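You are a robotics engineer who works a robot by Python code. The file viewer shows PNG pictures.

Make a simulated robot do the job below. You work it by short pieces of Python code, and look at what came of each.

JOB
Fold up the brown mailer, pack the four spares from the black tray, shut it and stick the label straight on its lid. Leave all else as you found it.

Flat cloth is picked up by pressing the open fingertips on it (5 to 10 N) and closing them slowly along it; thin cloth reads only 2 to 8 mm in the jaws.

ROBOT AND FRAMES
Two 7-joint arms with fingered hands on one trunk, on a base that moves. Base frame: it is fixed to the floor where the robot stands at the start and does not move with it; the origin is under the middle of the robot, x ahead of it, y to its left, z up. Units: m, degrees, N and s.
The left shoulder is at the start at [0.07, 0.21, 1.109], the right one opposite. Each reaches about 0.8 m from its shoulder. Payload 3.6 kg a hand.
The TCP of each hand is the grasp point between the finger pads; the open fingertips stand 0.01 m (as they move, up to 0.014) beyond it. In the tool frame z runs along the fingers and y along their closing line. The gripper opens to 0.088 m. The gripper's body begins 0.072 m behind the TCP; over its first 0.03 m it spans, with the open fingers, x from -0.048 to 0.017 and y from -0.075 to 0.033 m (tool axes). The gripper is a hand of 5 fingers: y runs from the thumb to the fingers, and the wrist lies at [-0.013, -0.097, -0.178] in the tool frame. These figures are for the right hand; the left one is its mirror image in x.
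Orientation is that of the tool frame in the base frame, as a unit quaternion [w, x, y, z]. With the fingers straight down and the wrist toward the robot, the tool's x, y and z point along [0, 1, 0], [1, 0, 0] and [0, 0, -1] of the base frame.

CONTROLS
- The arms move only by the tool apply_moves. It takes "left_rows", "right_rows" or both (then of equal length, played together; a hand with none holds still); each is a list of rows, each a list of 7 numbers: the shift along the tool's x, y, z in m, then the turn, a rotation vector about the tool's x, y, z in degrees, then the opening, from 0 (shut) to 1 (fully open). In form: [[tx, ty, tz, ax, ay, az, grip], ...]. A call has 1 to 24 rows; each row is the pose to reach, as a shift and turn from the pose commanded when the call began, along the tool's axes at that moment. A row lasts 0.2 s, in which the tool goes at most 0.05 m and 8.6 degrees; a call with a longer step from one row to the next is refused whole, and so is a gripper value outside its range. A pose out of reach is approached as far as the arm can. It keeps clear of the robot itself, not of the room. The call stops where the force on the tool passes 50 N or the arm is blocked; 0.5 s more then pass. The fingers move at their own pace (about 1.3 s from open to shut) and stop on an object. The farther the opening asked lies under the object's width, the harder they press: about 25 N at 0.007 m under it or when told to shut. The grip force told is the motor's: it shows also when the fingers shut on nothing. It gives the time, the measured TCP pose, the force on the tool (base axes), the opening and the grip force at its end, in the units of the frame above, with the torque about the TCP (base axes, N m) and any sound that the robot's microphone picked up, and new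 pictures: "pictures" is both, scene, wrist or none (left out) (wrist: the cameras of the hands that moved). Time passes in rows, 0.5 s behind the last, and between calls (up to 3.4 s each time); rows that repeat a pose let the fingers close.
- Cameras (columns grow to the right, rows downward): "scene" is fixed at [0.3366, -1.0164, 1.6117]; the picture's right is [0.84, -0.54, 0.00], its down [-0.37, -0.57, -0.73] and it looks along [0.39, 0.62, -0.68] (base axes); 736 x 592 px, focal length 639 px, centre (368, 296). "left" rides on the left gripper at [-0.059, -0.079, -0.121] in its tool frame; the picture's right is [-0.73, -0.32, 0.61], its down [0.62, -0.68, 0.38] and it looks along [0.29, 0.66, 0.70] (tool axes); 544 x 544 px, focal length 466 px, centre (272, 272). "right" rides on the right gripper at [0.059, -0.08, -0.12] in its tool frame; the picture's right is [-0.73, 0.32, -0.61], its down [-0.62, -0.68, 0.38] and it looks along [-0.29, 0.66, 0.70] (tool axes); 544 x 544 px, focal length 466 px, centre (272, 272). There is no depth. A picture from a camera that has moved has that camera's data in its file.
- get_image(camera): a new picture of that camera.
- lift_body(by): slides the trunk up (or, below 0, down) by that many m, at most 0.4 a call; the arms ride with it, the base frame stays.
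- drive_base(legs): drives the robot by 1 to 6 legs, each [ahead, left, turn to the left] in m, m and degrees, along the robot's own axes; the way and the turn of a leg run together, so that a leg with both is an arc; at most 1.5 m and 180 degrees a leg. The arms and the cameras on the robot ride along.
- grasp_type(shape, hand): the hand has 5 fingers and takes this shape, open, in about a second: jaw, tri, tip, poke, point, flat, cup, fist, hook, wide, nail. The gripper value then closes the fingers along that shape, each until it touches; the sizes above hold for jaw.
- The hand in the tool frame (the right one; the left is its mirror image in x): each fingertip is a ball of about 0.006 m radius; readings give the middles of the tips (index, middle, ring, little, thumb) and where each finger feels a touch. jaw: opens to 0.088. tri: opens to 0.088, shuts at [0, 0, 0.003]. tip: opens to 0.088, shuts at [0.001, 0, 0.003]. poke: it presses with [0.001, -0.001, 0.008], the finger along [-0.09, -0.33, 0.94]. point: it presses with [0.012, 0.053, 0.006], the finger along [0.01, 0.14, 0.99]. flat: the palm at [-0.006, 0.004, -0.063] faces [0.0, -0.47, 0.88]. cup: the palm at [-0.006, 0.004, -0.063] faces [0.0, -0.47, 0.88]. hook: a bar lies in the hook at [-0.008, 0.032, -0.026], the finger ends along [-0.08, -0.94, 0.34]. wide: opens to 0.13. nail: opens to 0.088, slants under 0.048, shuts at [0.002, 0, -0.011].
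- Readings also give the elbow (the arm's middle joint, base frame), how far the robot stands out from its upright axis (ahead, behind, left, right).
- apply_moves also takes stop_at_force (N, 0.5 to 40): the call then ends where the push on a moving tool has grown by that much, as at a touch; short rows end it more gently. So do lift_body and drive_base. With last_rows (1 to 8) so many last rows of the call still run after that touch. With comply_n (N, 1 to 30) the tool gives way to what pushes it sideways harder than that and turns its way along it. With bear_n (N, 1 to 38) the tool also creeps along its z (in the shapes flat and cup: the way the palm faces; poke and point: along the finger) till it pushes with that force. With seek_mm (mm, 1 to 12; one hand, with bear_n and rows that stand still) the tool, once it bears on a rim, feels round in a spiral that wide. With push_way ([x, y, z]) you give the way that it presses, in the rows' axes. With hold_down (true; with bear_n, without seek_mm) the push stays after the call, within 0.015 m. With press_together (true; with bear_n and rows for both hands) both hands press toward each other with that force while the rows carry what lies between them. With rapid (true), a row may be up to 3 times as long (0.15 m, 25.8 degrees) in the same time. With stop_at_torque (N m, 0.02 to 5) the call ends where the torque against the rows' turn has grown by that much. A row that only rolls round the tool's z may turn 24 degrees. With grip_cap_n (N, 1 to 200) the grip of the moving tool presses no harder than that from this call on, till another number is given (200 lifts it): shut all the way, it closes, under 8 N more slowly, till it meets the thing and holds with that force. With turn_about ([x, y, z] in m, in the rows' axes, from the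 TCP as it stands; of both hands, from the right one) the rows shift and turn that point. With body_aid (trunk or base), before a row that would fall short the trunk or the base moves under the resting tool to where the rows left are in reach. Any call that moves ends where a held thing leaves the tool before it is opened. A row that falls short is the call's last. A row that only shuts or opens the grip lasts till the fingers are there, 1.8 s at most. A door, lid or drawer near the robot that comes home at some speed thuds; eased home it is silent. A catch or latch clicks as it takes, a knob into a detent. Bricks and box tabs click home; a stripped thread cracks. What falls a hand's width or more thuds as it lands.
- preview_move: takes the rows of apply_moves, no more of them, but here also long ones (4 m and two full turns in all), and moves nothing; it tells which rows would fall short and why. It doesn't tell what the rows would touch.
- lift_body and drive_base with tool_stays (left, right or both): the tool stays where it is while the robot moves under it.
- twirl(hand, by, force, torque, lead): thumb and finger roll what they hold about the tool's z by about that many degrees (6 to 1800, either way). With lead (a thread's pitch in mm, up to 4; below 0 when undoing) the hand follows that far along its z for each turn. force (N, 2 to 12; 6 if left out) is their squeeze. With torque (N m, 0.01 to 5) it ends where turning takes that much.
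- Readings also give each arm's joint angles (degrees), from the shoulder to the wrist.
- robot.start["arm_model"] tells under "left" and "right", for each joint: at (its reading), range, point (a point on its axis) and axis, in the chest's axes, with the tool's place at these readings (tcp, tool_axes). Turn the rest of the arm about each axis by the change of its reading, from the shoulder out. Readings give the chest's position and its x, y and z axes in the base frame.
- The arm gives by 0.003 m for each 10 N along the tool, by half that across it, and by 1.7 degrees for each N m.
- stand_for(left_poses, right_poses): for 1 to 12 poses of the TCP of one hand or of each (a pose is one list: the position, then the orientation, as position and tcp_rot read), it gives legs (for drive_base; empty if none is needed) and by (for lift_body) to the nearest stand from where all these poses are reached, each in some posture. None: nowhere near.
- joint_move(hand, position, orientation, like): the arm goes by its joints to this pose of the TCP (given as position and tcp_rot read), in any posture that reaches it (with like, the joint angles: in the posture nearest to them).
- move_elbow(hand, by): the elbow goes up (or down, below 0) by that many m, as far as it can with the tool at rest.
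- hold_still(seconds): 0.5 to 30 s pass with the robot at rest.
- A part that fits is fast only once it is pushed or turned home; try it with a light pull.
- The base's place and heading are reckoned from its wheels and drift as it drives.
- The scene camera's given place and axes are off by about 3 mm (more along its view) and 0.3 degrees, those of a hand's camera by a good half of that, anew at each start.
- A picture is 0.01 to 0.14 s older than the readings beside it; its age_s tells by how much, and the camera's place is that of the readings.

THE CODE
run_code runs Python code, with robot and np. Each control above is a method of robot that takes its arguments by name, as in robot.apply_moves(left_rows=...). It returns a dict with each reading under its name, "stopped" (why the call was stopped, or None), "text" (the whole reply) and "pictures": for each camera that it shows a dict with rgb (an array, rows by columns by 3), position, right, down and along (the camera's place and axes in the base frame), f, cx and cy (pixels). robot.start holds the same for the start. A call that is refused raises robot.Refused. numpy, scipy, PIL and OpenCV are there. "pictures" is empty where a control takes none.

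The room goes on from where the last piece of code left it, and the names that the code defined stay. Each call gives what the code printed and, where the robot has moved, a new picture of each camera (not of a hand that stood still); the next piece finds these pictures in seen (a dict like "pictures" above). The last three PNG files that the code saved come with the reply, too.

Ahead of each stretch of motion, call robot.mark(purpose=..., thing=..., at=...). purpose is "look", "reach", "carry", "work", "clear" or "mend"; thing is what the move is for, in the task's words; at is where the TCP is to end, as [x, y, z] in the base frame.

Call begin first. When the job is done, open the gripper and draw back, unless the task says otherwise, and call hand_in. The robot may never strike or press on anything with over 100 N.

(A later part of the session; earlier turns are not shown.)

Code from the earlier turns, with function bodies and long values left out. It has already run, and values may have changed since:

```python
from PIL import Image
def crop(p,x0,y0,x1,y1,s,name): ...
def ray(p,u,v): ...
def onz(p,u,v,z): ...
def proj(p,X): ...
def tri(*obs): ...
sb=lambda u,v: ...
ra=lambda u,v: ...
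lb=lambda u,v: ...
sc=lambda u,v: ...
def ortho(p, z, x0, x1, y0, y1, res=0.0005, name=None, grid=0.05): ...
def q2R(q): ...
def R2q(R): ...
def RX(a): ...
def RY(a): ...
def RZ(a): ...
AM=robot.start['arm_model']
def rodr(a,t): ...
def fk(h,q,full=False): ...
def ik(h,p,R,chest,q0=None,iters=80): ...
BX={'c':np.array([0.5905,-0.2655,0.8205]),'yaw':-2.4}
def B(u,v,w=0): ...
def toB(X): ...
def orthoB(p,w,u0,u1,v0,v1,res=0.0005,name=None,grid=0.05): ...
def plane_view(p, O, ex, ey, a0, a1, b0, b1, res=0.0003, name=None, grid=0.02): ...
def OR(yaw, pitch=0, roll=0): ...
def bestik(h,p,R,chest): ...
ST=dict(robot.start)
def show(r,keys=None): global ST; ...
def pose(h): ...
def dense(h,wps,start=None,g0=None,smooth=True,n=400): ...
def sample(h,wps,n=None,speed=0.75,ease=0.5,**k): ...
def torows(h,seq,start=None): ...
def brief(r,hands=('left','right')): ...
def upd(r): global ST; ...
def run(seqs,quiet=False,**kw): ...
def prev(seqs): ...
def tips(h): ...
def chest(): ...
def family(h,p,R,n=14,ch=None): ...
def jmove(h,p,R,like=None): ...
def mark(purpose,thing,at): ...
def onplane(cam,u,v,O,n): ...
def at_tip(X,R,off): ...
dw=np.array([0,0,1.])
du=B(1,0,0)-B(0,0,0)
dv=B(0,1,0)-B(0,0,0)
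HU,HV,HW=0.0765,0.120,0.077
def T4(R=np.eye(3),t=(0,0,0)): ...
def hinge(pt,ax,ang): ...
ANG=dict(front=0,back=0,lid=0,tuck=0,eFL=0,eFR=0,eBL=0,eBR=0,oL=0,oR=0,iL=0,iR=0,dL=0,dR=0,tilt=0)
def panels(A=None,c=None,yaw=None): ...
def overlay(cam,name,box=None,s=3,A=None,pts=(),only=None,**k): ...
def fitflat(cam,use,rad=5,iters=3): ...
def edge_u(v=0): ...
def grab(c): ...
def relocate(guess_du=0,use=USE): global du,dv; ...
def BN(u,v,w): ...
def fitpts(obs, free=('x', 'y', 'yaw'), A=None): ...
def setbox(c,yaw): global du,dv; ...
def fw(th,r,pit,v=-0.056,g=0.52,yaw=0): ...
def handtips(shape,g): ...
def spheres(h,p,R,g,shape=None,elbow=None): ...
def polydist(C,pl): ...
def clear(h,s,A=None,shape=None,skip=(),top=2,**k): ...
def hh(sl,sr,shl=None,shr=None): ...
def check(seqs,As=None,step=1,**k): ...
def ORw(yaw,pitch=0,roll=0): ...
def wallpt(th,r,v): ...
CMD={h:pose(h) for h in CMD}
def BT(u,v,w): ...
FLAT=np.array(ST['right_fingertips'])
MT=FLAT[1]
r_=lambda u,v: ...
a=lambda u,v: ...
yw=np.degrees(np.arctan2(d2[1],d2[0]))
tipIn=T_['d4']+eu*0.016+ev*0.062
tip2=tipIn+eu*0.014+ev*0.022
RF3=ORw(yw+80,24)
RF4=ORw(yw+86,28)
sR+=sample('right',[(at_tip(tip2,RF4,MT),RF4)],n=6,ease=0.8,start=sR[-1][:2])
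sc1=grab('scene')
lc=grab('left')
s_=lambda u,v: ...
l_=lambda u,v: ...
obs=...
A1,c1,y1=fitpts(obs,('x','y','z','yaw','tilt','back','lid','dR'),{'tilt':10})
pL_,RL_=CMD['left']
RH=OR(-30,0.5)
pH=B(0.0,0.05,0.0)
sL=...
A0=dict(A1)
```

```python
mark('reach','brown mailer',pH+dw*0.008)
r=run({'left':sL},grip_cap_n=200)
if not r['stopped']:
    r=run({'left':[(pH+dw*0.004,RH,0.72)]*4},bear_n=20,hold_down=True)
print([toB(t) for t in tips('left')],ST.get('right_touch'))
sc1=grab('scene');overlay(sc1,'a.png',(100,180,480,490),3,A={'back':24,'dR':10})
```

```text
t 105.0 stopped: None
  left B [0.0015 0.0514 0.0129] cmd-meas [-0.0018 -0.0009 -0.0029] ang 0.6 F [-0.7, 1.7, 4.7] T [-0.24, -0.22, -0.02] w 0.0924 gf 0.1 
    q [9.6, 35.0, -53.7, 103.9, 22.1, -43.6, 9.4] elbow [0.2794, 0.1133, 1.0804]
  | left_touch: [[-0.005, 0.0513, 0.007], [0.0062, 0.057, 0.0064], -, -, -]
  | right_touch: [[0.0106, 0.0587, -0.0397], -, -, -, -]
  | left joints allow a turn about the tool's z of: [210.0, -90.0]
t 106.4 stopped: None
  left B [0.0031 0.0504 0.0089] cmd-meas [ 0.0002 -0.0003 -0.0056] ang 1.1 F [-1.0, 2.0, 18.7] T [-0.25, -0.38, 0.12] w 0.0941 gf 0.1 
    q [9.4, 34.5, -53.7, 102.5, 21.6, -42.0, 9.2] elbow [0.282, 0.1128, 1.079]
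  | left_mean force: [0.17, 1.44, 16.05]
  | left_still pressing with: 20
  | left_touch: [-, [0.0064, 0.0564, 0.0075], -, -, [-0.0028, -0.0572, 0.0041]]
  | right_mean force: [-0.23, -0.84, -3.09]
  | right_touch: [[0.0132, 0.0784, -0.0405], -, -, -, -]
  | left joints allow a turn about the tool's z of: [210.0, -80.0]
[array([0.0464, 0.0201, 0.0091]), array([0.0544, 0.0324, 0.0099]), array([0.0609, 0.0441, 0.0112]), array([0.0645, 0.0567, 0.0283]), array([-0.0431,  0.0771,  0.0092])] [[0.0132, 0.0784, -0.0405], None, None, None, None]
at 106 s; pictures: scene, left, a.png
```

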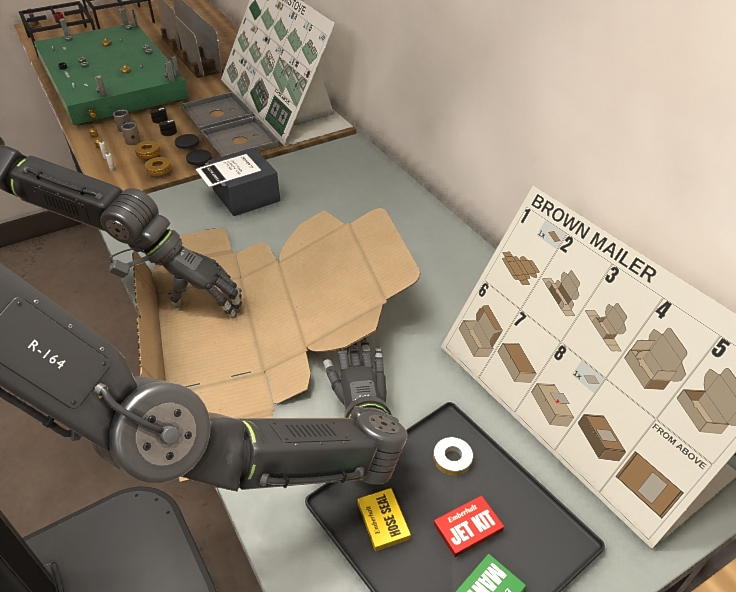

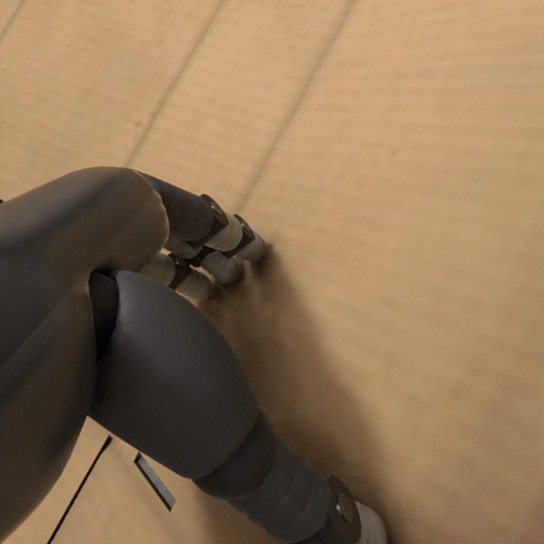

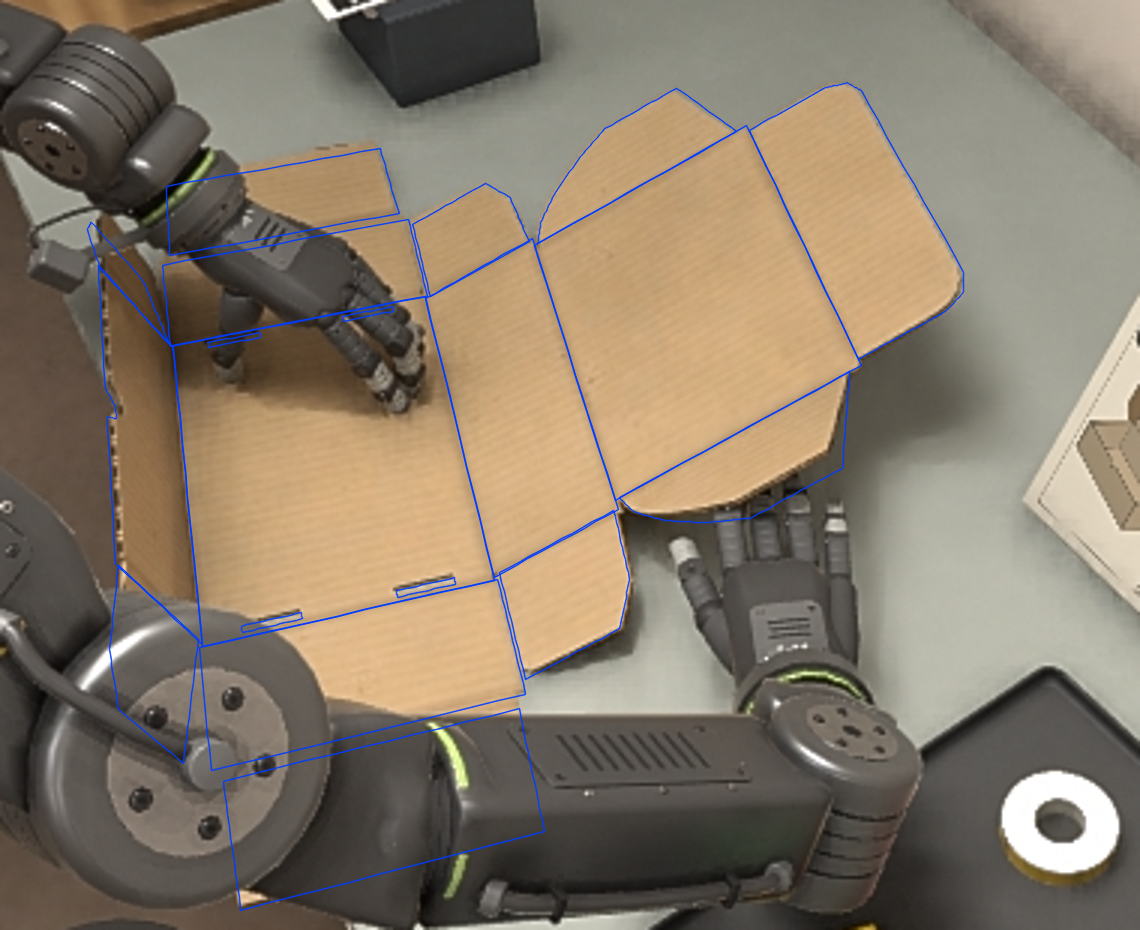

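```python
FT=FLAT[4]
def bw(th,r,v,d=0.009,yaw=84,pit=28,roll=0):
    t=np.radians(th);R=rodr(dv,np.radians(-roll))@OR(yaw,pit)
    X=B(HU+r*np.cos(t)+d*np.sin(t),v,r*np.sin(t)-d*np.cos(t))
    return (at_tip(X,R,FT),R,1.0)
print(rodr(dv,np.radians(-20))@du)
wps=[bw(27,0.122,-0.155,0.005,roll=10),bw(31,0.135,-0.125,0.008,roll=16),bw(37,0.135,-0.10,0.009,roll=18)]
sR=sample('right',wps,n=4,ease=0)
ths=[27,29,33,37]
for th in np.linspace(46,96,6): sR.append(bw(th,0.135,-0.098,roll=np.interp(th,[37,96],[18,5]),yaw=np.interp(th,[37,96],[84,88])));ths.append(th)
As=[{'back':t,'dR':12} for t in ths]
check({'right':sR},As,top=4);prev({'right':sR})
for th in (85,90,95,100,105): print(th,clear('left',(*pose('left'),0.72),{'back':th},skip=('base',)))
```

```text
[ 0.9054 -0.2514  0.342 ]
0 ('r', [(8, 'dR', 'th'), (17, 'lid', 'f0'), (34, 'eBR', 'th'), (38, 'table', 'th')]) hh (212, 'f0', 'f0')
1 ('r', [(11, 'dR', 'th'), (13, 'lid', 'f0'), (39, 'table', 'cam'), (43, 'eBR', 'th')]) hh (212, 'f0', 'f0')
2 ('r', [(8, 'dR', 'palm'), (11, 'lid', 'f0'), (37, 'tuck', 'f3'), (45, 'table', 'cam')]) hh (205, 'f0', 'th')
3 ('r', [(-2, 'dR', 'palm'), (1, 'lid', 'f0'), (30, 'tuck', 'f3'), (51, 'back', 'th')]) hh (185, 'f0', 'th')
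4 ('r', [(1, 'lid', 'th'), (2, 'dR', 'th'), (42, 'tuck', 'f2'), (51, 'back', 'th')]) hh (179, 'f0', 'th')
5 ('r', [(1, 'lid', 'th'), (3, 'dR', 'th'), (51, 'back', 'th'), (53, 'tuck', 'f1')]) hh (173, 'f0', 'th')
6 ('r', [(1, 'lid', 'th'), (4, 'dR', 'th'), (51, 'back', 'th'), (56, 'eBR', 'th')]) hh (163, 'f0', 'f0')
7 ('r', [(1, 'lid', 'th'), (4, 'dR', 'th'), (51, 'back', 'th'), (55, 'eBR', 'th')]) hh (151, 'f0', 'f0')
8 ('r', [(1, 'lid', 'th'), (5, 'dR', 'th'), (51, 'back', 'th'), (55, 'eBR', 'th')]) hh (137, 'f0', 'f0')
9 ('r', [(2, 'lid', 'th'), (5, 'dR', 'th'), (51, 'back', 'th'), (53, 'eBR', 'th')]) hh (122, 'f0', 'f0')
every row is in reach
right fingertips at the last pose, as now bent (base frame): [[0.592, -0.315, 0.962], [0.612, -0.311, 0.956], [0.627, -0.324, 0.962], [0.638, -0.35, 0.963], [0.557, -0.344, 0.957]]
85 [(3, 'table', 'th'), (7, 'back', 'f3')]
90 [(3, 'table', 'th'), (4, 'back', 'f3')]
95 [(2, 'back', 'f3'), (3, 'table', 'th')]
100 [(0, 'back', 'f3'), (3, 'table', 'th')]
105 [(-3, 'back', 'f3'), (3, 'table', 'th')]
at 106 s; pictures: scene
```

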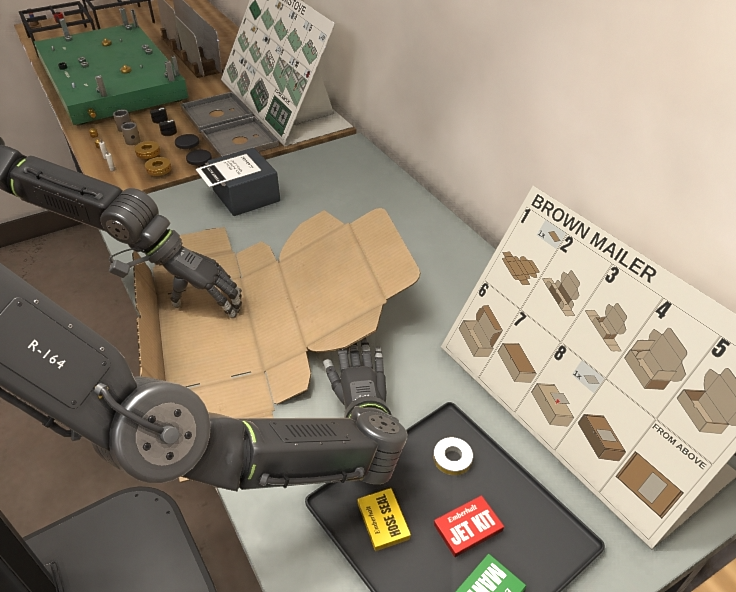

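```python
sR=sR[:4]+[bw(th,0.135,-0.098,roll=np.interp(th,[37,100],[18,5]),yaw=np.interp(th,[37,100],[84,88])) for th in np.linspace(45,100,8)]
sR+=[sR[-1]]*2
mark('work','brown mailer back wall',sR[-1][0])
r=run({'right':sR})
sc1=grab('scene');overlay(sc1,'a.png',(80,100,460,490),3,A={'back':95,'lid':10,'dR':12})
```

```text
t 110.1 stopped: None
  right B [ 0.1005 -0.1271  0.081 ] cmd-meas [ 0.001   0.0051 -0.0004] ang 0.9 F [3.2, -14.0, -9.5] T [0.51, -0.18, -0.18] w 0.0 gf 0.1 
    q [5.9, 39.6, -31.5, 92.0, 105.7, -43.1, -88.3] elbow [0.2675, -0.6487, 1.0971]
  | left_mean force: [-4.93, 10.59, 27.71]
  | left_still pressing with: 20
  | left_touch: [-, [0.0039, 0.0472, 0.0096], -, [0.0401, 0.054, -0.0148], -]
  | right_mean force: [3.06, -15.05, -11.0]
  | right_touch: [[0.0068, 0.0799, -0.0305], -, -, -, [0.0473, 0.048, -0.0399]]
  | right joints allow a turn about the tool's z of: [30.0, -240.0]
at 110 s; pictures: scene, right, left, a.png
```

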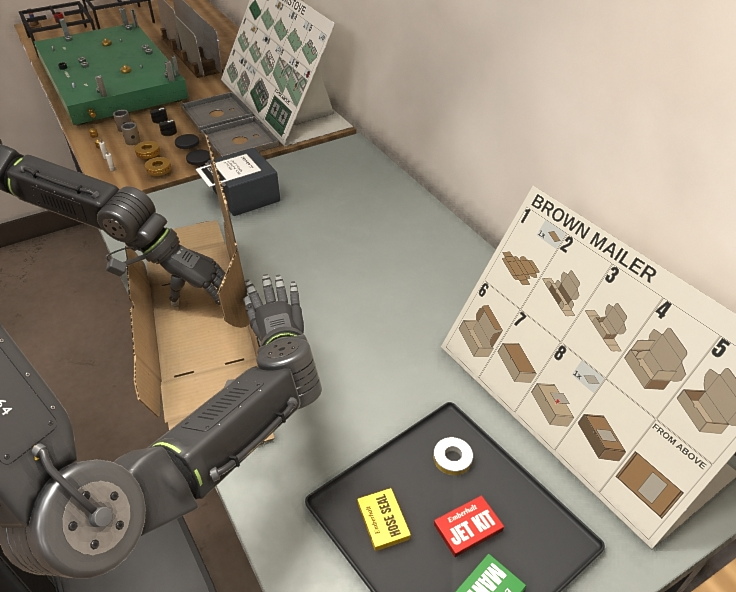

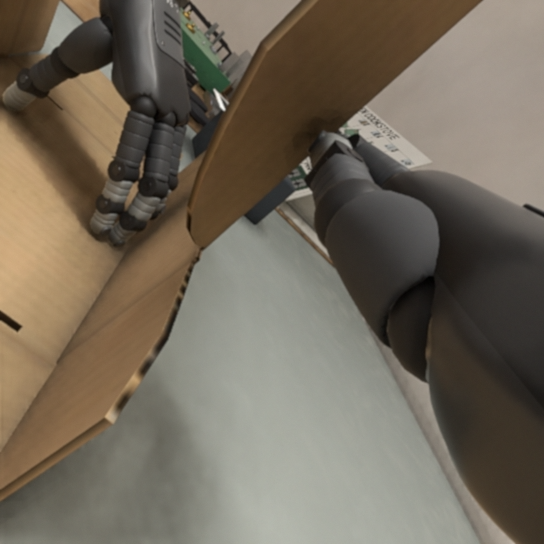

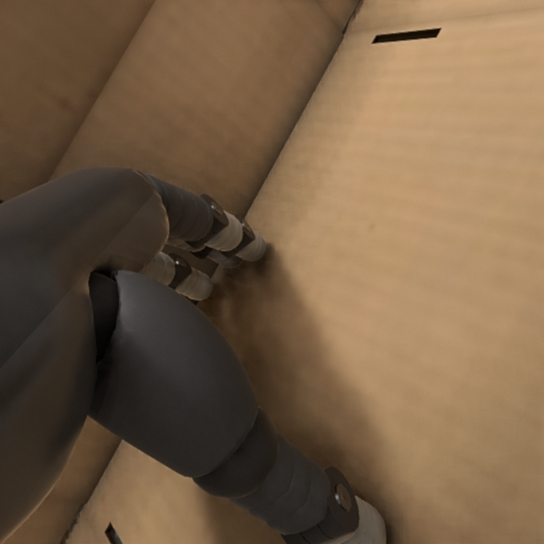

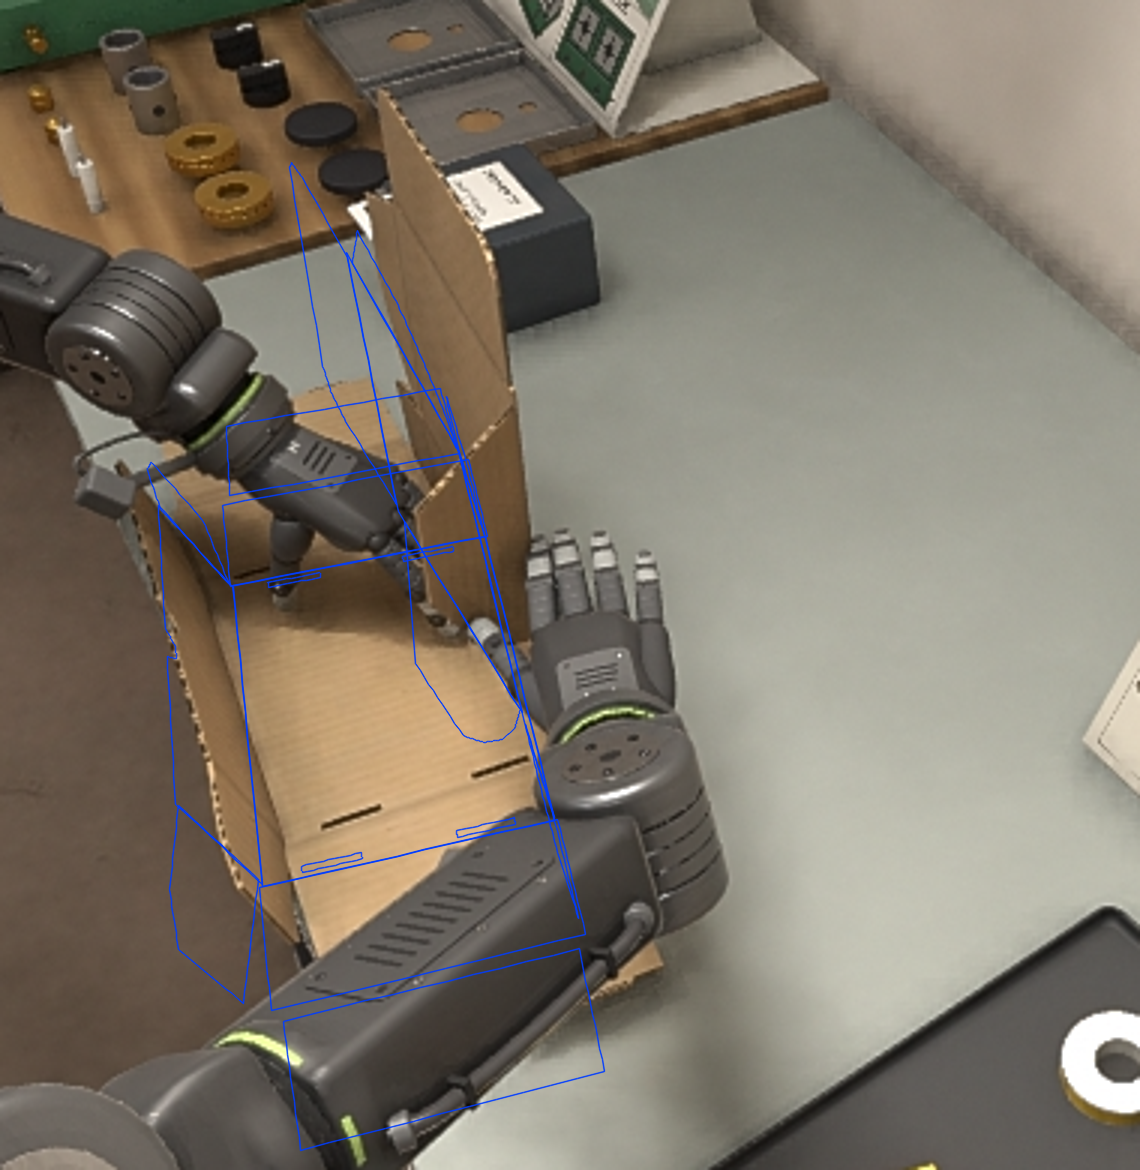

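```python
p,R=CMD['right']
s0=[(p-dv*0.012-dw*0.007,R,1.0),(p-dv*0.026-dw*0.012,R,1.0),(p-dv*0.032-dw*0.012+du*0.004,R,1.0)]
mark('mend','brown mailer back wall',s0[-1][0])
r=run({'right':s0+[s0[-1]]*2})
sc1=grab('scene');overlay(sc1,'a.png',(80,100,460,490),3,A={'back':90,'lid':5,'dR':30})
```

```text
t 112.2 stopped: None
  right B [ 0.1025 -0.1549  0.07  ] cmd-meas [ 0.0018  0.0005 -0.0014] ang 0.1 F [-0.4, -2.4, -1.4] T [0.01, 0.02, 0.0] w 0.0 gf 0.1 
    q [4.1, 40.8, -28.7, 89.4, 108.9, -46.5, -93.0] elbow [0.2646, -0.6516, 1.0979]
  | left_mean force: [-2.25, 0.62, 19.96]
  | left_still pressing with: 20
  | left_touch: [[-0.0068, 0.0533, 0.0054], [0.0066, 0.0586, 0.0054], -, -, [-0.0011, -0.0574, 0.0042]]
  | right_mean force: [0.26, -0.76, -0.66]
  | right_touch: [[0.0106, 0.0838, -0.017], -, -, -, -]
  | right joints allow a turn about the tool's z of: [30.0, -230.0]
at 112 s; pictures: scene, right, left, a.png
```

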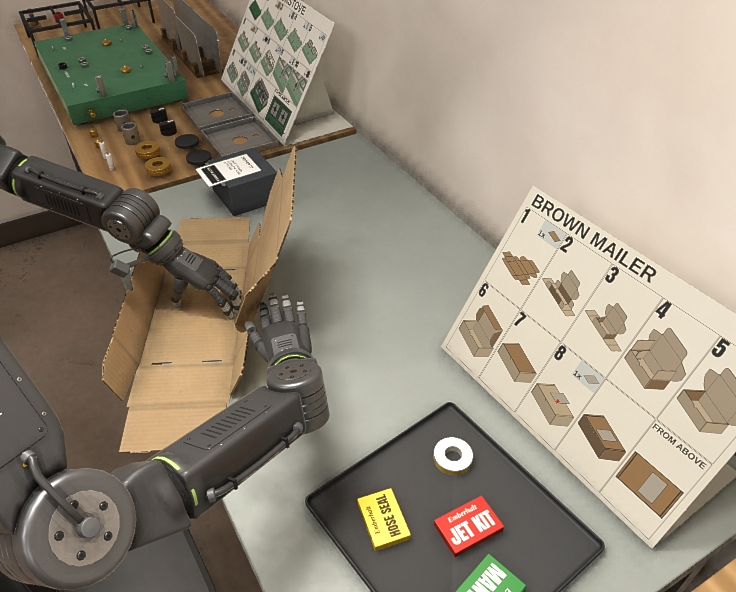

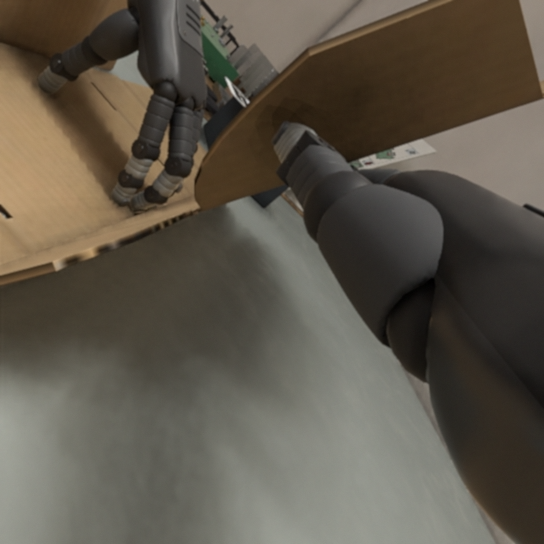

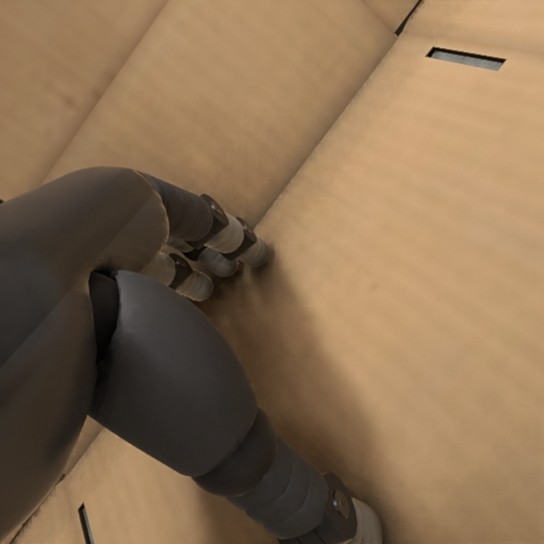

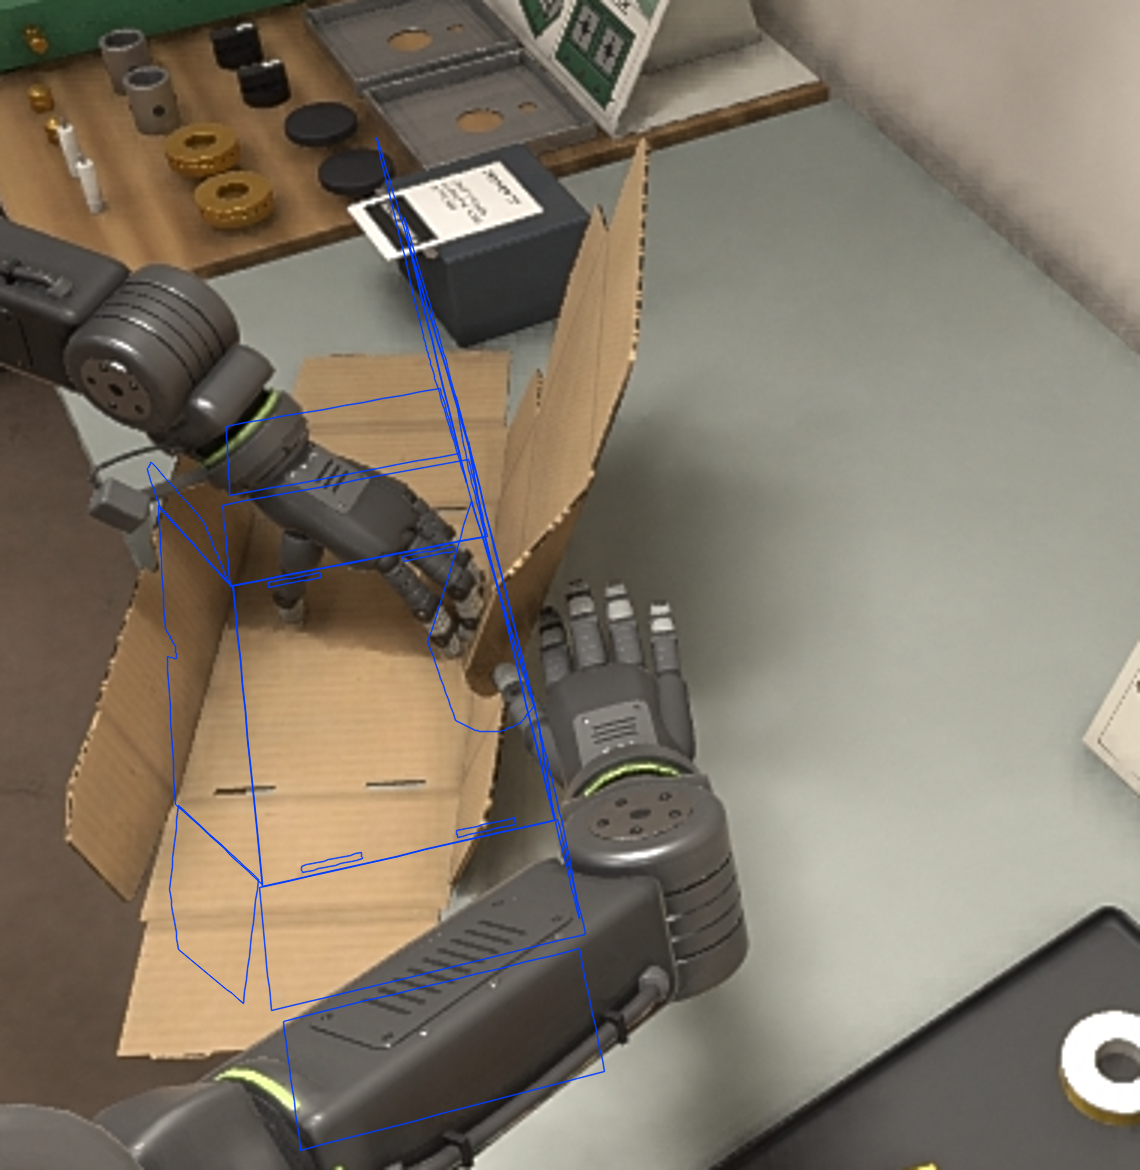

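```python
rc=grab('right');lc=grab('left');a=lambda u,v:(80+u/3,100+v/3)
obs=[(sc1,'iL',1,*a(303,356)),(sc1,'iL',2,*a(510,351)),(sc1,'iR',1,*a(118,1054)),(sc1,'oR',1,*a(140,920)),(sc1,'oR',2,*a(451,910)),(sc1,'slotR-1',1,*a(215,790)),(sc1,'slotR1',1,*a(425,780))]
BX['yaw']=-31;BX['c']=np.array([0.52,-0.19,0.8205])
A1,c1,y1=fitpts(obs,('x','y','yaw'),{})
setbox(c1,y1)
obs2=[(sc1,'tuck',4,*a(642,140)),(sc1,'tuck',0,*a(594,470)),(sc1,'dL',5,*a(598,207)),(sc1,'eBL',2,*a(539,371)),(sc1,'dR',5,*a(503,586)),(rc,'dR',6,543,98),(rc,'dR',4,307,51),(rc,'dR',0,201,209),(rc,'eBR',2,54,266),(sc1,'eFR',1,*a(127,898)),(sc1,'eFR',2,*a(68,840))]
A1,_,_=fitpts(obs2,('back','lid','dR','front','eFR'),{'back':80,'dR':30})
print('edge',[round(edge_u(v),3) for v in(-0.28,-0.12,0,0.12,0.28)]);print([toB(t) for t in tips('left')]);print([toB(t) for t in tips('right')])
overlay(sc1,'a.png',(80,100,460,490),3,A=A1);overlay(rc,'b.png',None,2,A=A1);overlay(lc,'c.png',None,2,A=A1)
```

```text
{'x': np.float64(0.5152), 'y': np.float64(-0.1762), 'yaw': np.float64(-29.4697)} res [ 0.3  1.4 -0.1  0.9 -0.1  0.9  0.3 -0.3 -0.8 -1.4  0.7 -0.5 -0.2 -0. ]
{'back': np.float64(63.324), 'lid': np.float64(5.1305), 'dR': np.float64(30.4663), 'front': np.float64(74.7746), 'eFR': np.float64(-7.4985)} res [ 1.4 -0.3 -1.1  0.1  0.8 -1.4 -0.3 -0.8 -3.5  0.7  3.9 -5.3 13.9 -3.7  7.1  0.9 11.8  0.7 -0.1  2.5  0.3  0.1]
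edge [np.float64(0.041), np.float64(-0.041), np.float64(-0.102), np.float64(-0.164), np.float64(-0.246)]
[array([ 0.0611, -0.017 ,  0.0072]), array([ 0.0696, -0.0044,  0.0086]), array([0.0717, 0.0094, 0.0085]), array([0.0733, 0.0225, 0.0259]), array([-0.0358,  0.0172,  0.007 ])]
[array([ 0.138 , -0.1157,  0.1203]), array([ 0.1524, -0.1017,  0.1276]), array([ 0.1711, -0.1058,  0.1285]), array([ 0.1933, -0.1228,  0.1295]), array([ 0.1198, -0.158 ,  0.125 ])]
at 112 s; pictures: a.png, b.png, c.png
```

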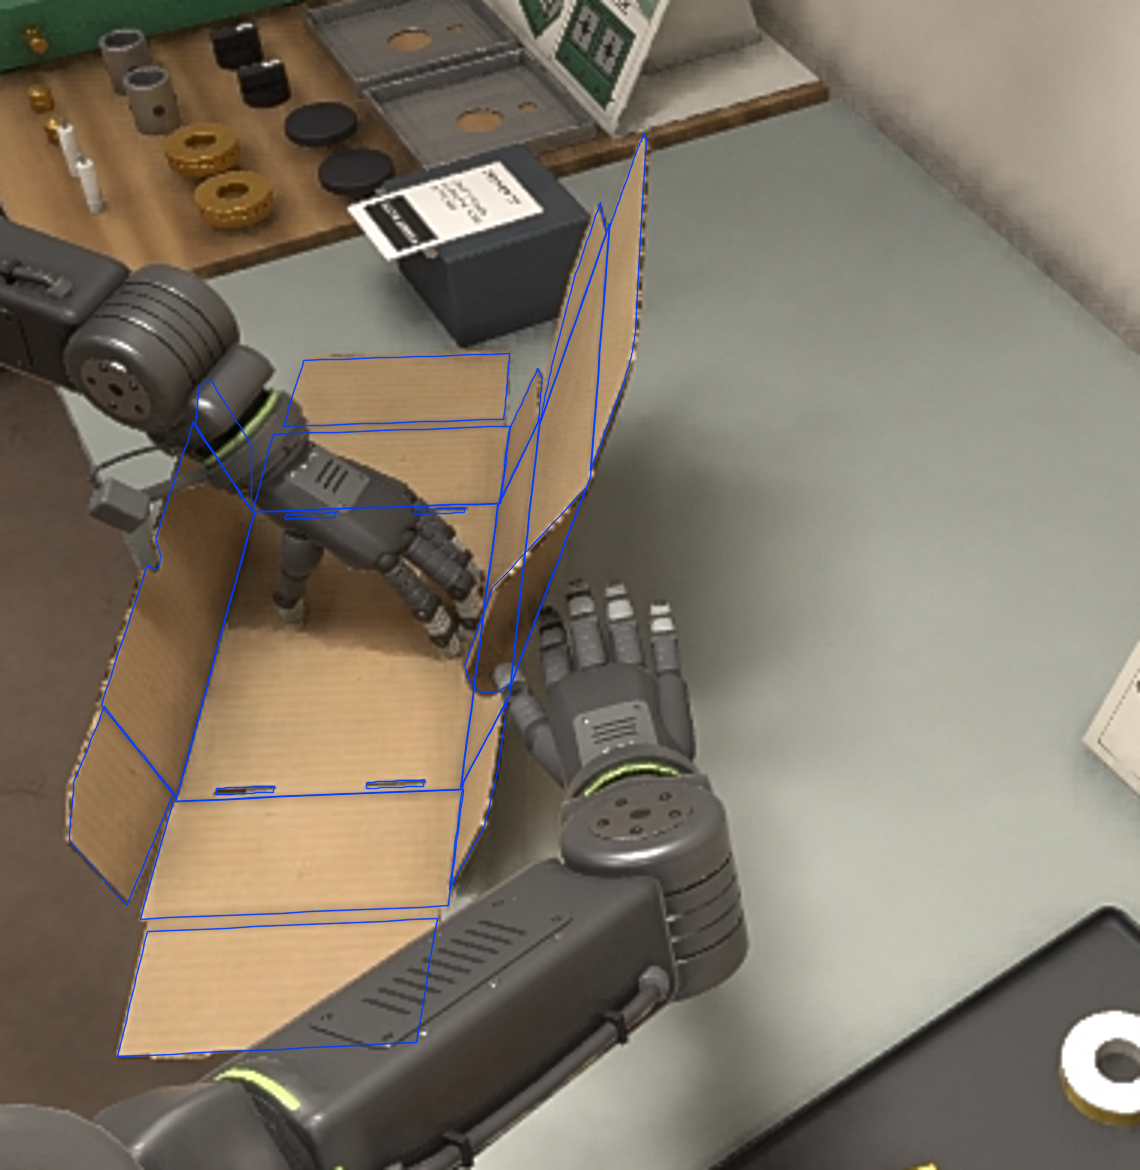

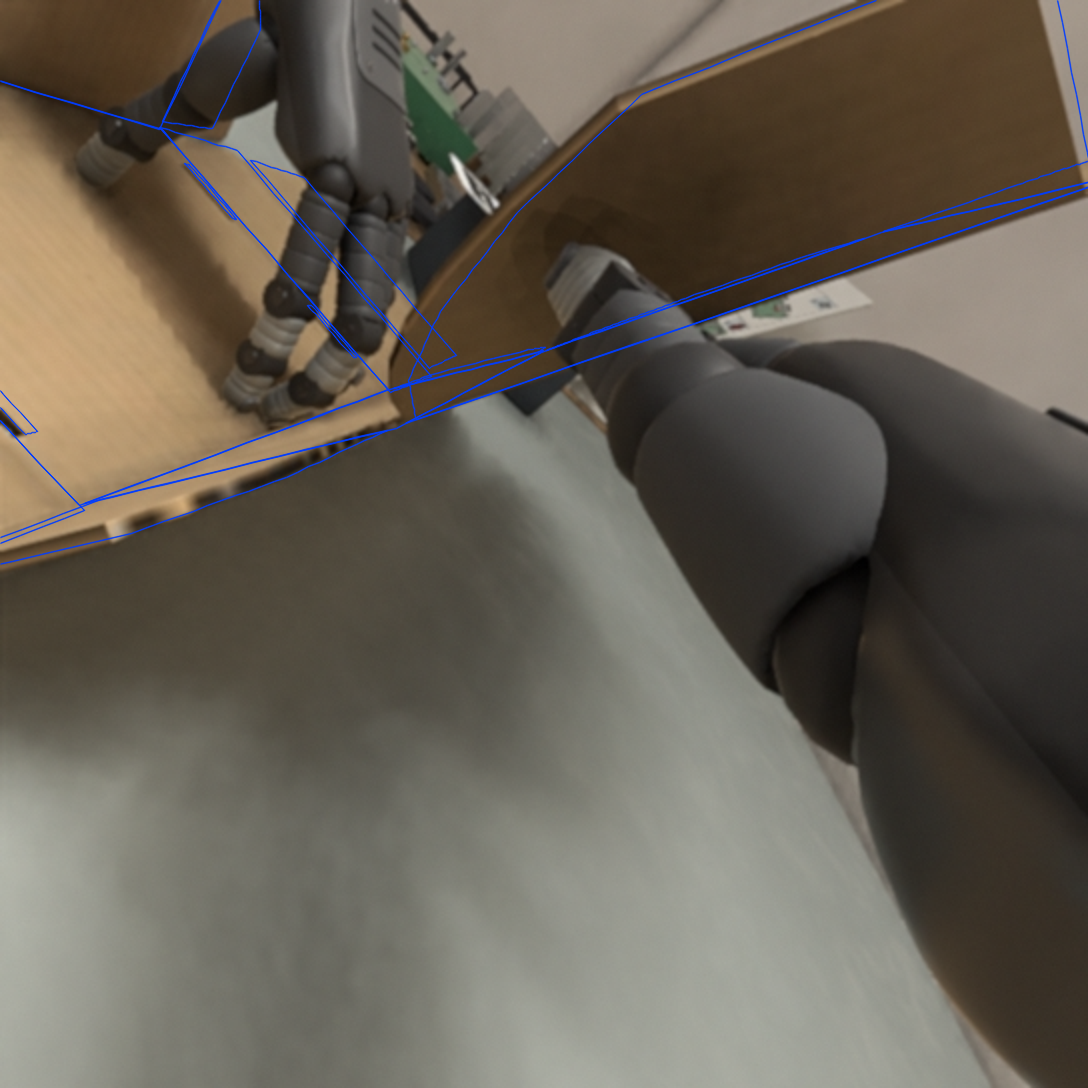

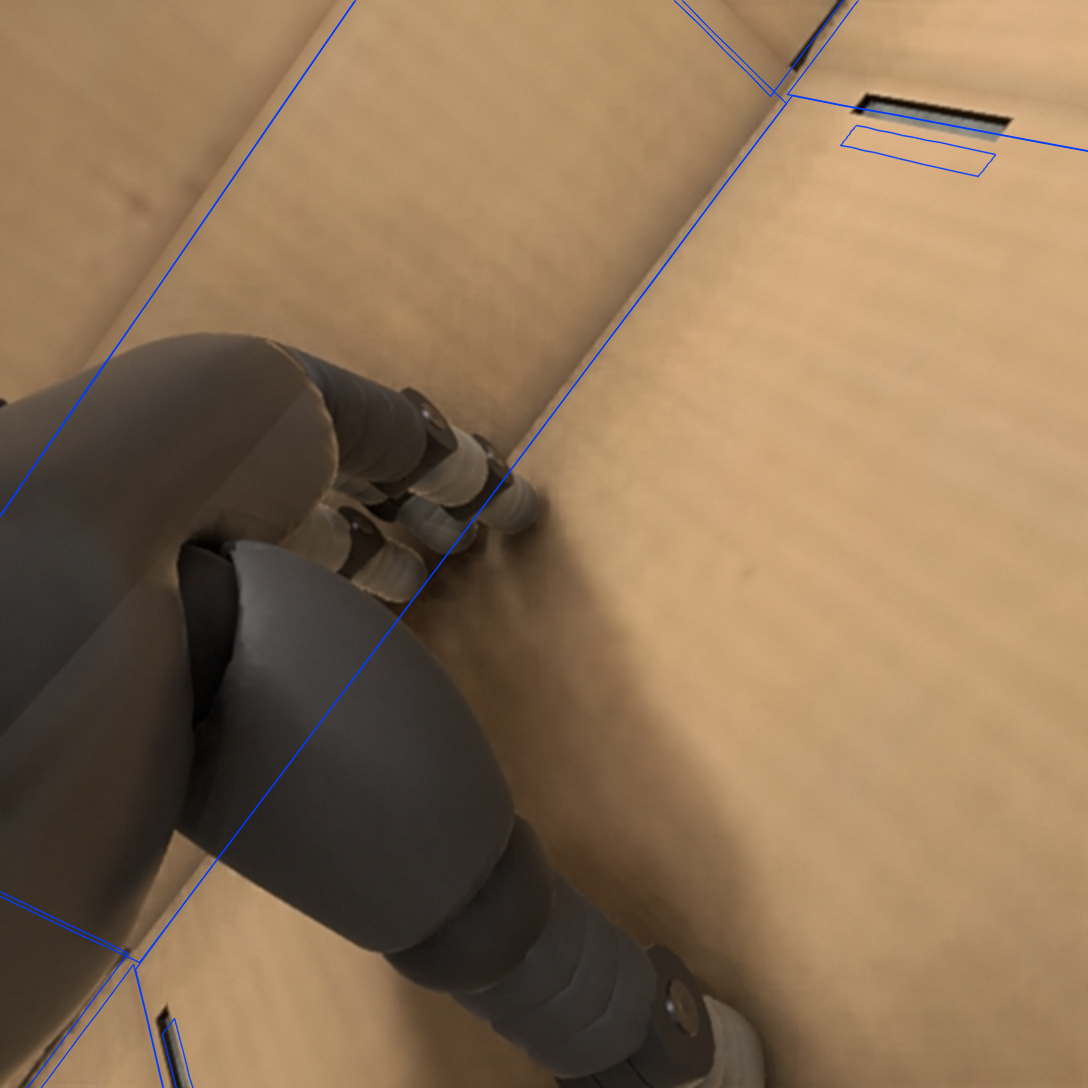

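```python
ANG.update(front=74,eFR=-8,eFL=-8,dR=30,lid=2,back=63)
wps=[bw(52,0.135,-0.155,-0.012,yaw=92,pit=26,roll=8),bw(38,0.14,-0.15,0.0,yaw=90,pit=24,roll=10),bw(30,0.148,-0.145,0.010,yaw=90,pit=22,roll=10)]
sR=sample('right',wps,n=6)
check({'right':sR},[{'back':b} for b in(60,53,45,39,37,37)],top=4);prev({'right':sR})
mark('mend','brown mailer back wall',sR[-1][0])
r=run({'right':sR})
sc1=grab('scene');overlay(sc1,'a.png',(80,100,460,490),3,A={'back':38})
```

```text
0 ('r', [(-6, 'dR', 'f0'), (-4, 'lid', 'f0'), (53, 'eBR', 'th'), (55, 'back', 'f0')]) hh (142, 'f0', 'f0')
1 ('r', [(-6, 'dR', 'f0'), (-2, 'lid', 'f0'), (55, 'eBR', 'th'), (55, 'tuck', 'f2')]) hh (150, 'f0', 'f0')
2 ('r', [(-7, 'dR', 'f0'), (-3, 'lid', 'f1'), (43, 'tuck', 'f2'), (59, 'eBR', 'th')]) hh (161, 'f0', 'f0')
3 ('r', [(1, 'dR', 'f0'), (1, 'lid', 'f0'), (41, 'tuck', 'f2'), (59, 'eBR', 'th')]) hh (172, 'f0', 'f0')
4 ('r', [(20, 'dR', 'f0'), (20, 'lid', 'f0'), (49, 'tuck', 'f2'), (64, 'eBR', 'th')]) hh (181, 'f0', 'f0')
5 ('r', [(36, 'dR', 'th'), (36, 'lid', 'f0'), (60, 'table', 'f0'), (60, 'tuck', 'f1')]) hh (187, 'f0', 'f0')
every row is in reach
right fingertips at the last pose, as now bent (base frame): [[0.668, -0.387, 0.883], [0.687, -0.386, 0.889], [0.699, -0.402, 0.893], [0.704, -0.429, 0.898], [0.626, -0.406, 0.888]]
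t 115.0 stopped: None
  right B [ 0.2536 -0.175   0.0193] cmd-meas [ 0.      0.0016 -0.0016] ang 0.5 F [-0.1, 0.8, -0.6] T [0.01, -0.01, 0.0] w 0.0 gf 0.1 
    q [12.3, 33.9, -28.9, 70.8, 104.5, -39.8, -96.8] elbow [0.2991, -0.622, 1.0883]
  | left_still pressing with: 20
  | left_touch: [[-0.0064, 0.0514, 0.006], [0.0076, 0.057, 0.0067], -, -, [-0.0027, -0.0565, 0.0055]]
  | right joints allow a turn about the tool's z of: [30.0, -230.0]
at 115 s; pictures: scene, right, a.png
```

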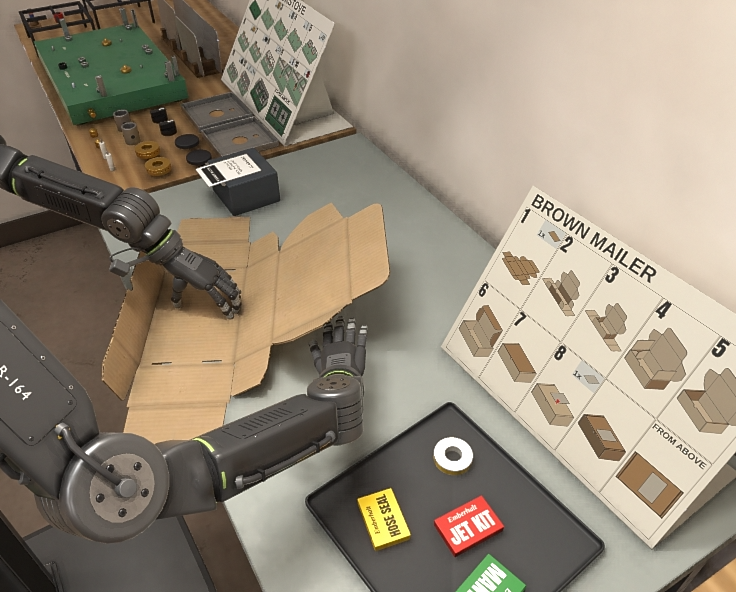

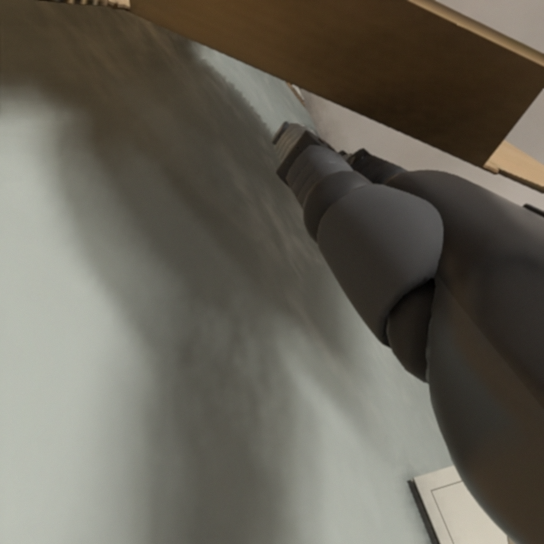

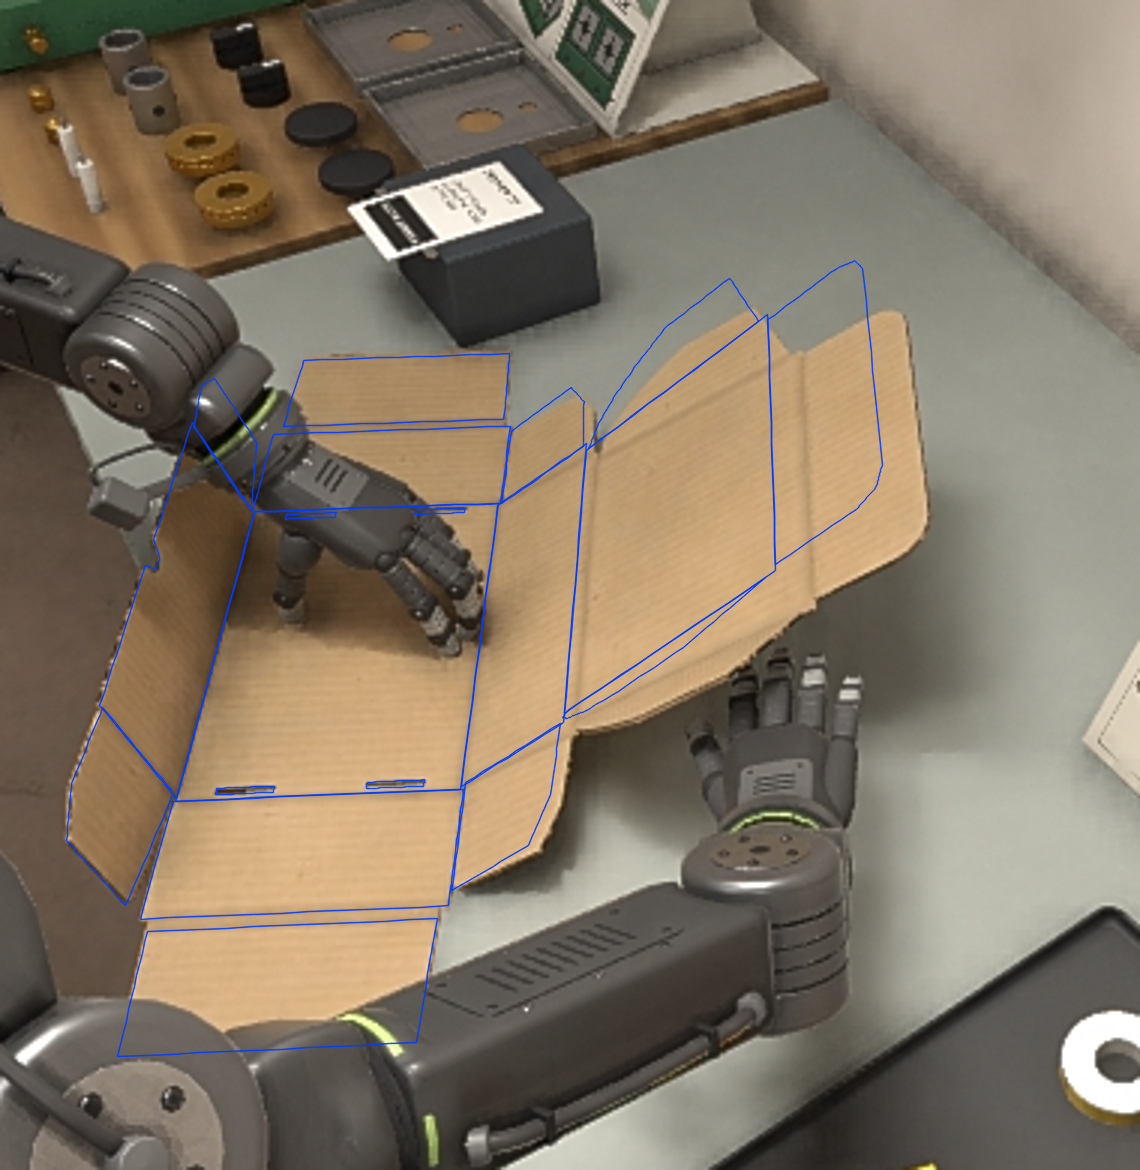

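```python
ANG['back']=32;ANG['lid']=0
sc=grab('scene');lc=grab('left');rc=grab('right')
overlay(sc,'a.png',(150,120,600,450),2.4)
Image.fromarray(lc['rgb']).resize((900,900)).save('b.png');Image.fromarray(rc['rgb']).resize((900,900)).save('c.png')
print(toB(pose('left')[0]),[toB(t) for t in tips('left')]);print([toB(t) for t in tips('right')])
print(ST['left_joint angles'],ST['right_joint angles'])
print(AM['right']['range'])
```

```text
[0.0139 0.002  0.0079] [array([ 0.0607, -0.0167,  0.0062]), array([ 0.069 , -0.0041,  0.0089]), array([0.0711, 0.0096, 0.0087]), array([0.0727, 0.0227, 0.0262]), array([-0.0346,  0.0169,  0.0076])]
[array([ 0.2343, -0.1081,  0.0672]), array([ 0.2545, -0.0985,  0.0697]), array([ 0.2717, -0.1064,  0.0729]), array([ 0.2894, -0.1276,  0.0775]), array([ 0.2105, -0.1465,  0.0682])]
[10.0, 34.3, -54.0, 102.3, 22.6, -43.5, 8.8] [12.3, 33.9, -28.9, 70.8, 104.5, -39.8, -96.8]
[[-66.0, 170.0], [-23.0, 147.0], [-147.0, 147.0], [2.0, 144.0], [-164.0, 164.0], [-81.0, 81.0], [-172.0, 172.0]]
at 115 s; pictures: a.png, b.png, c.png
```

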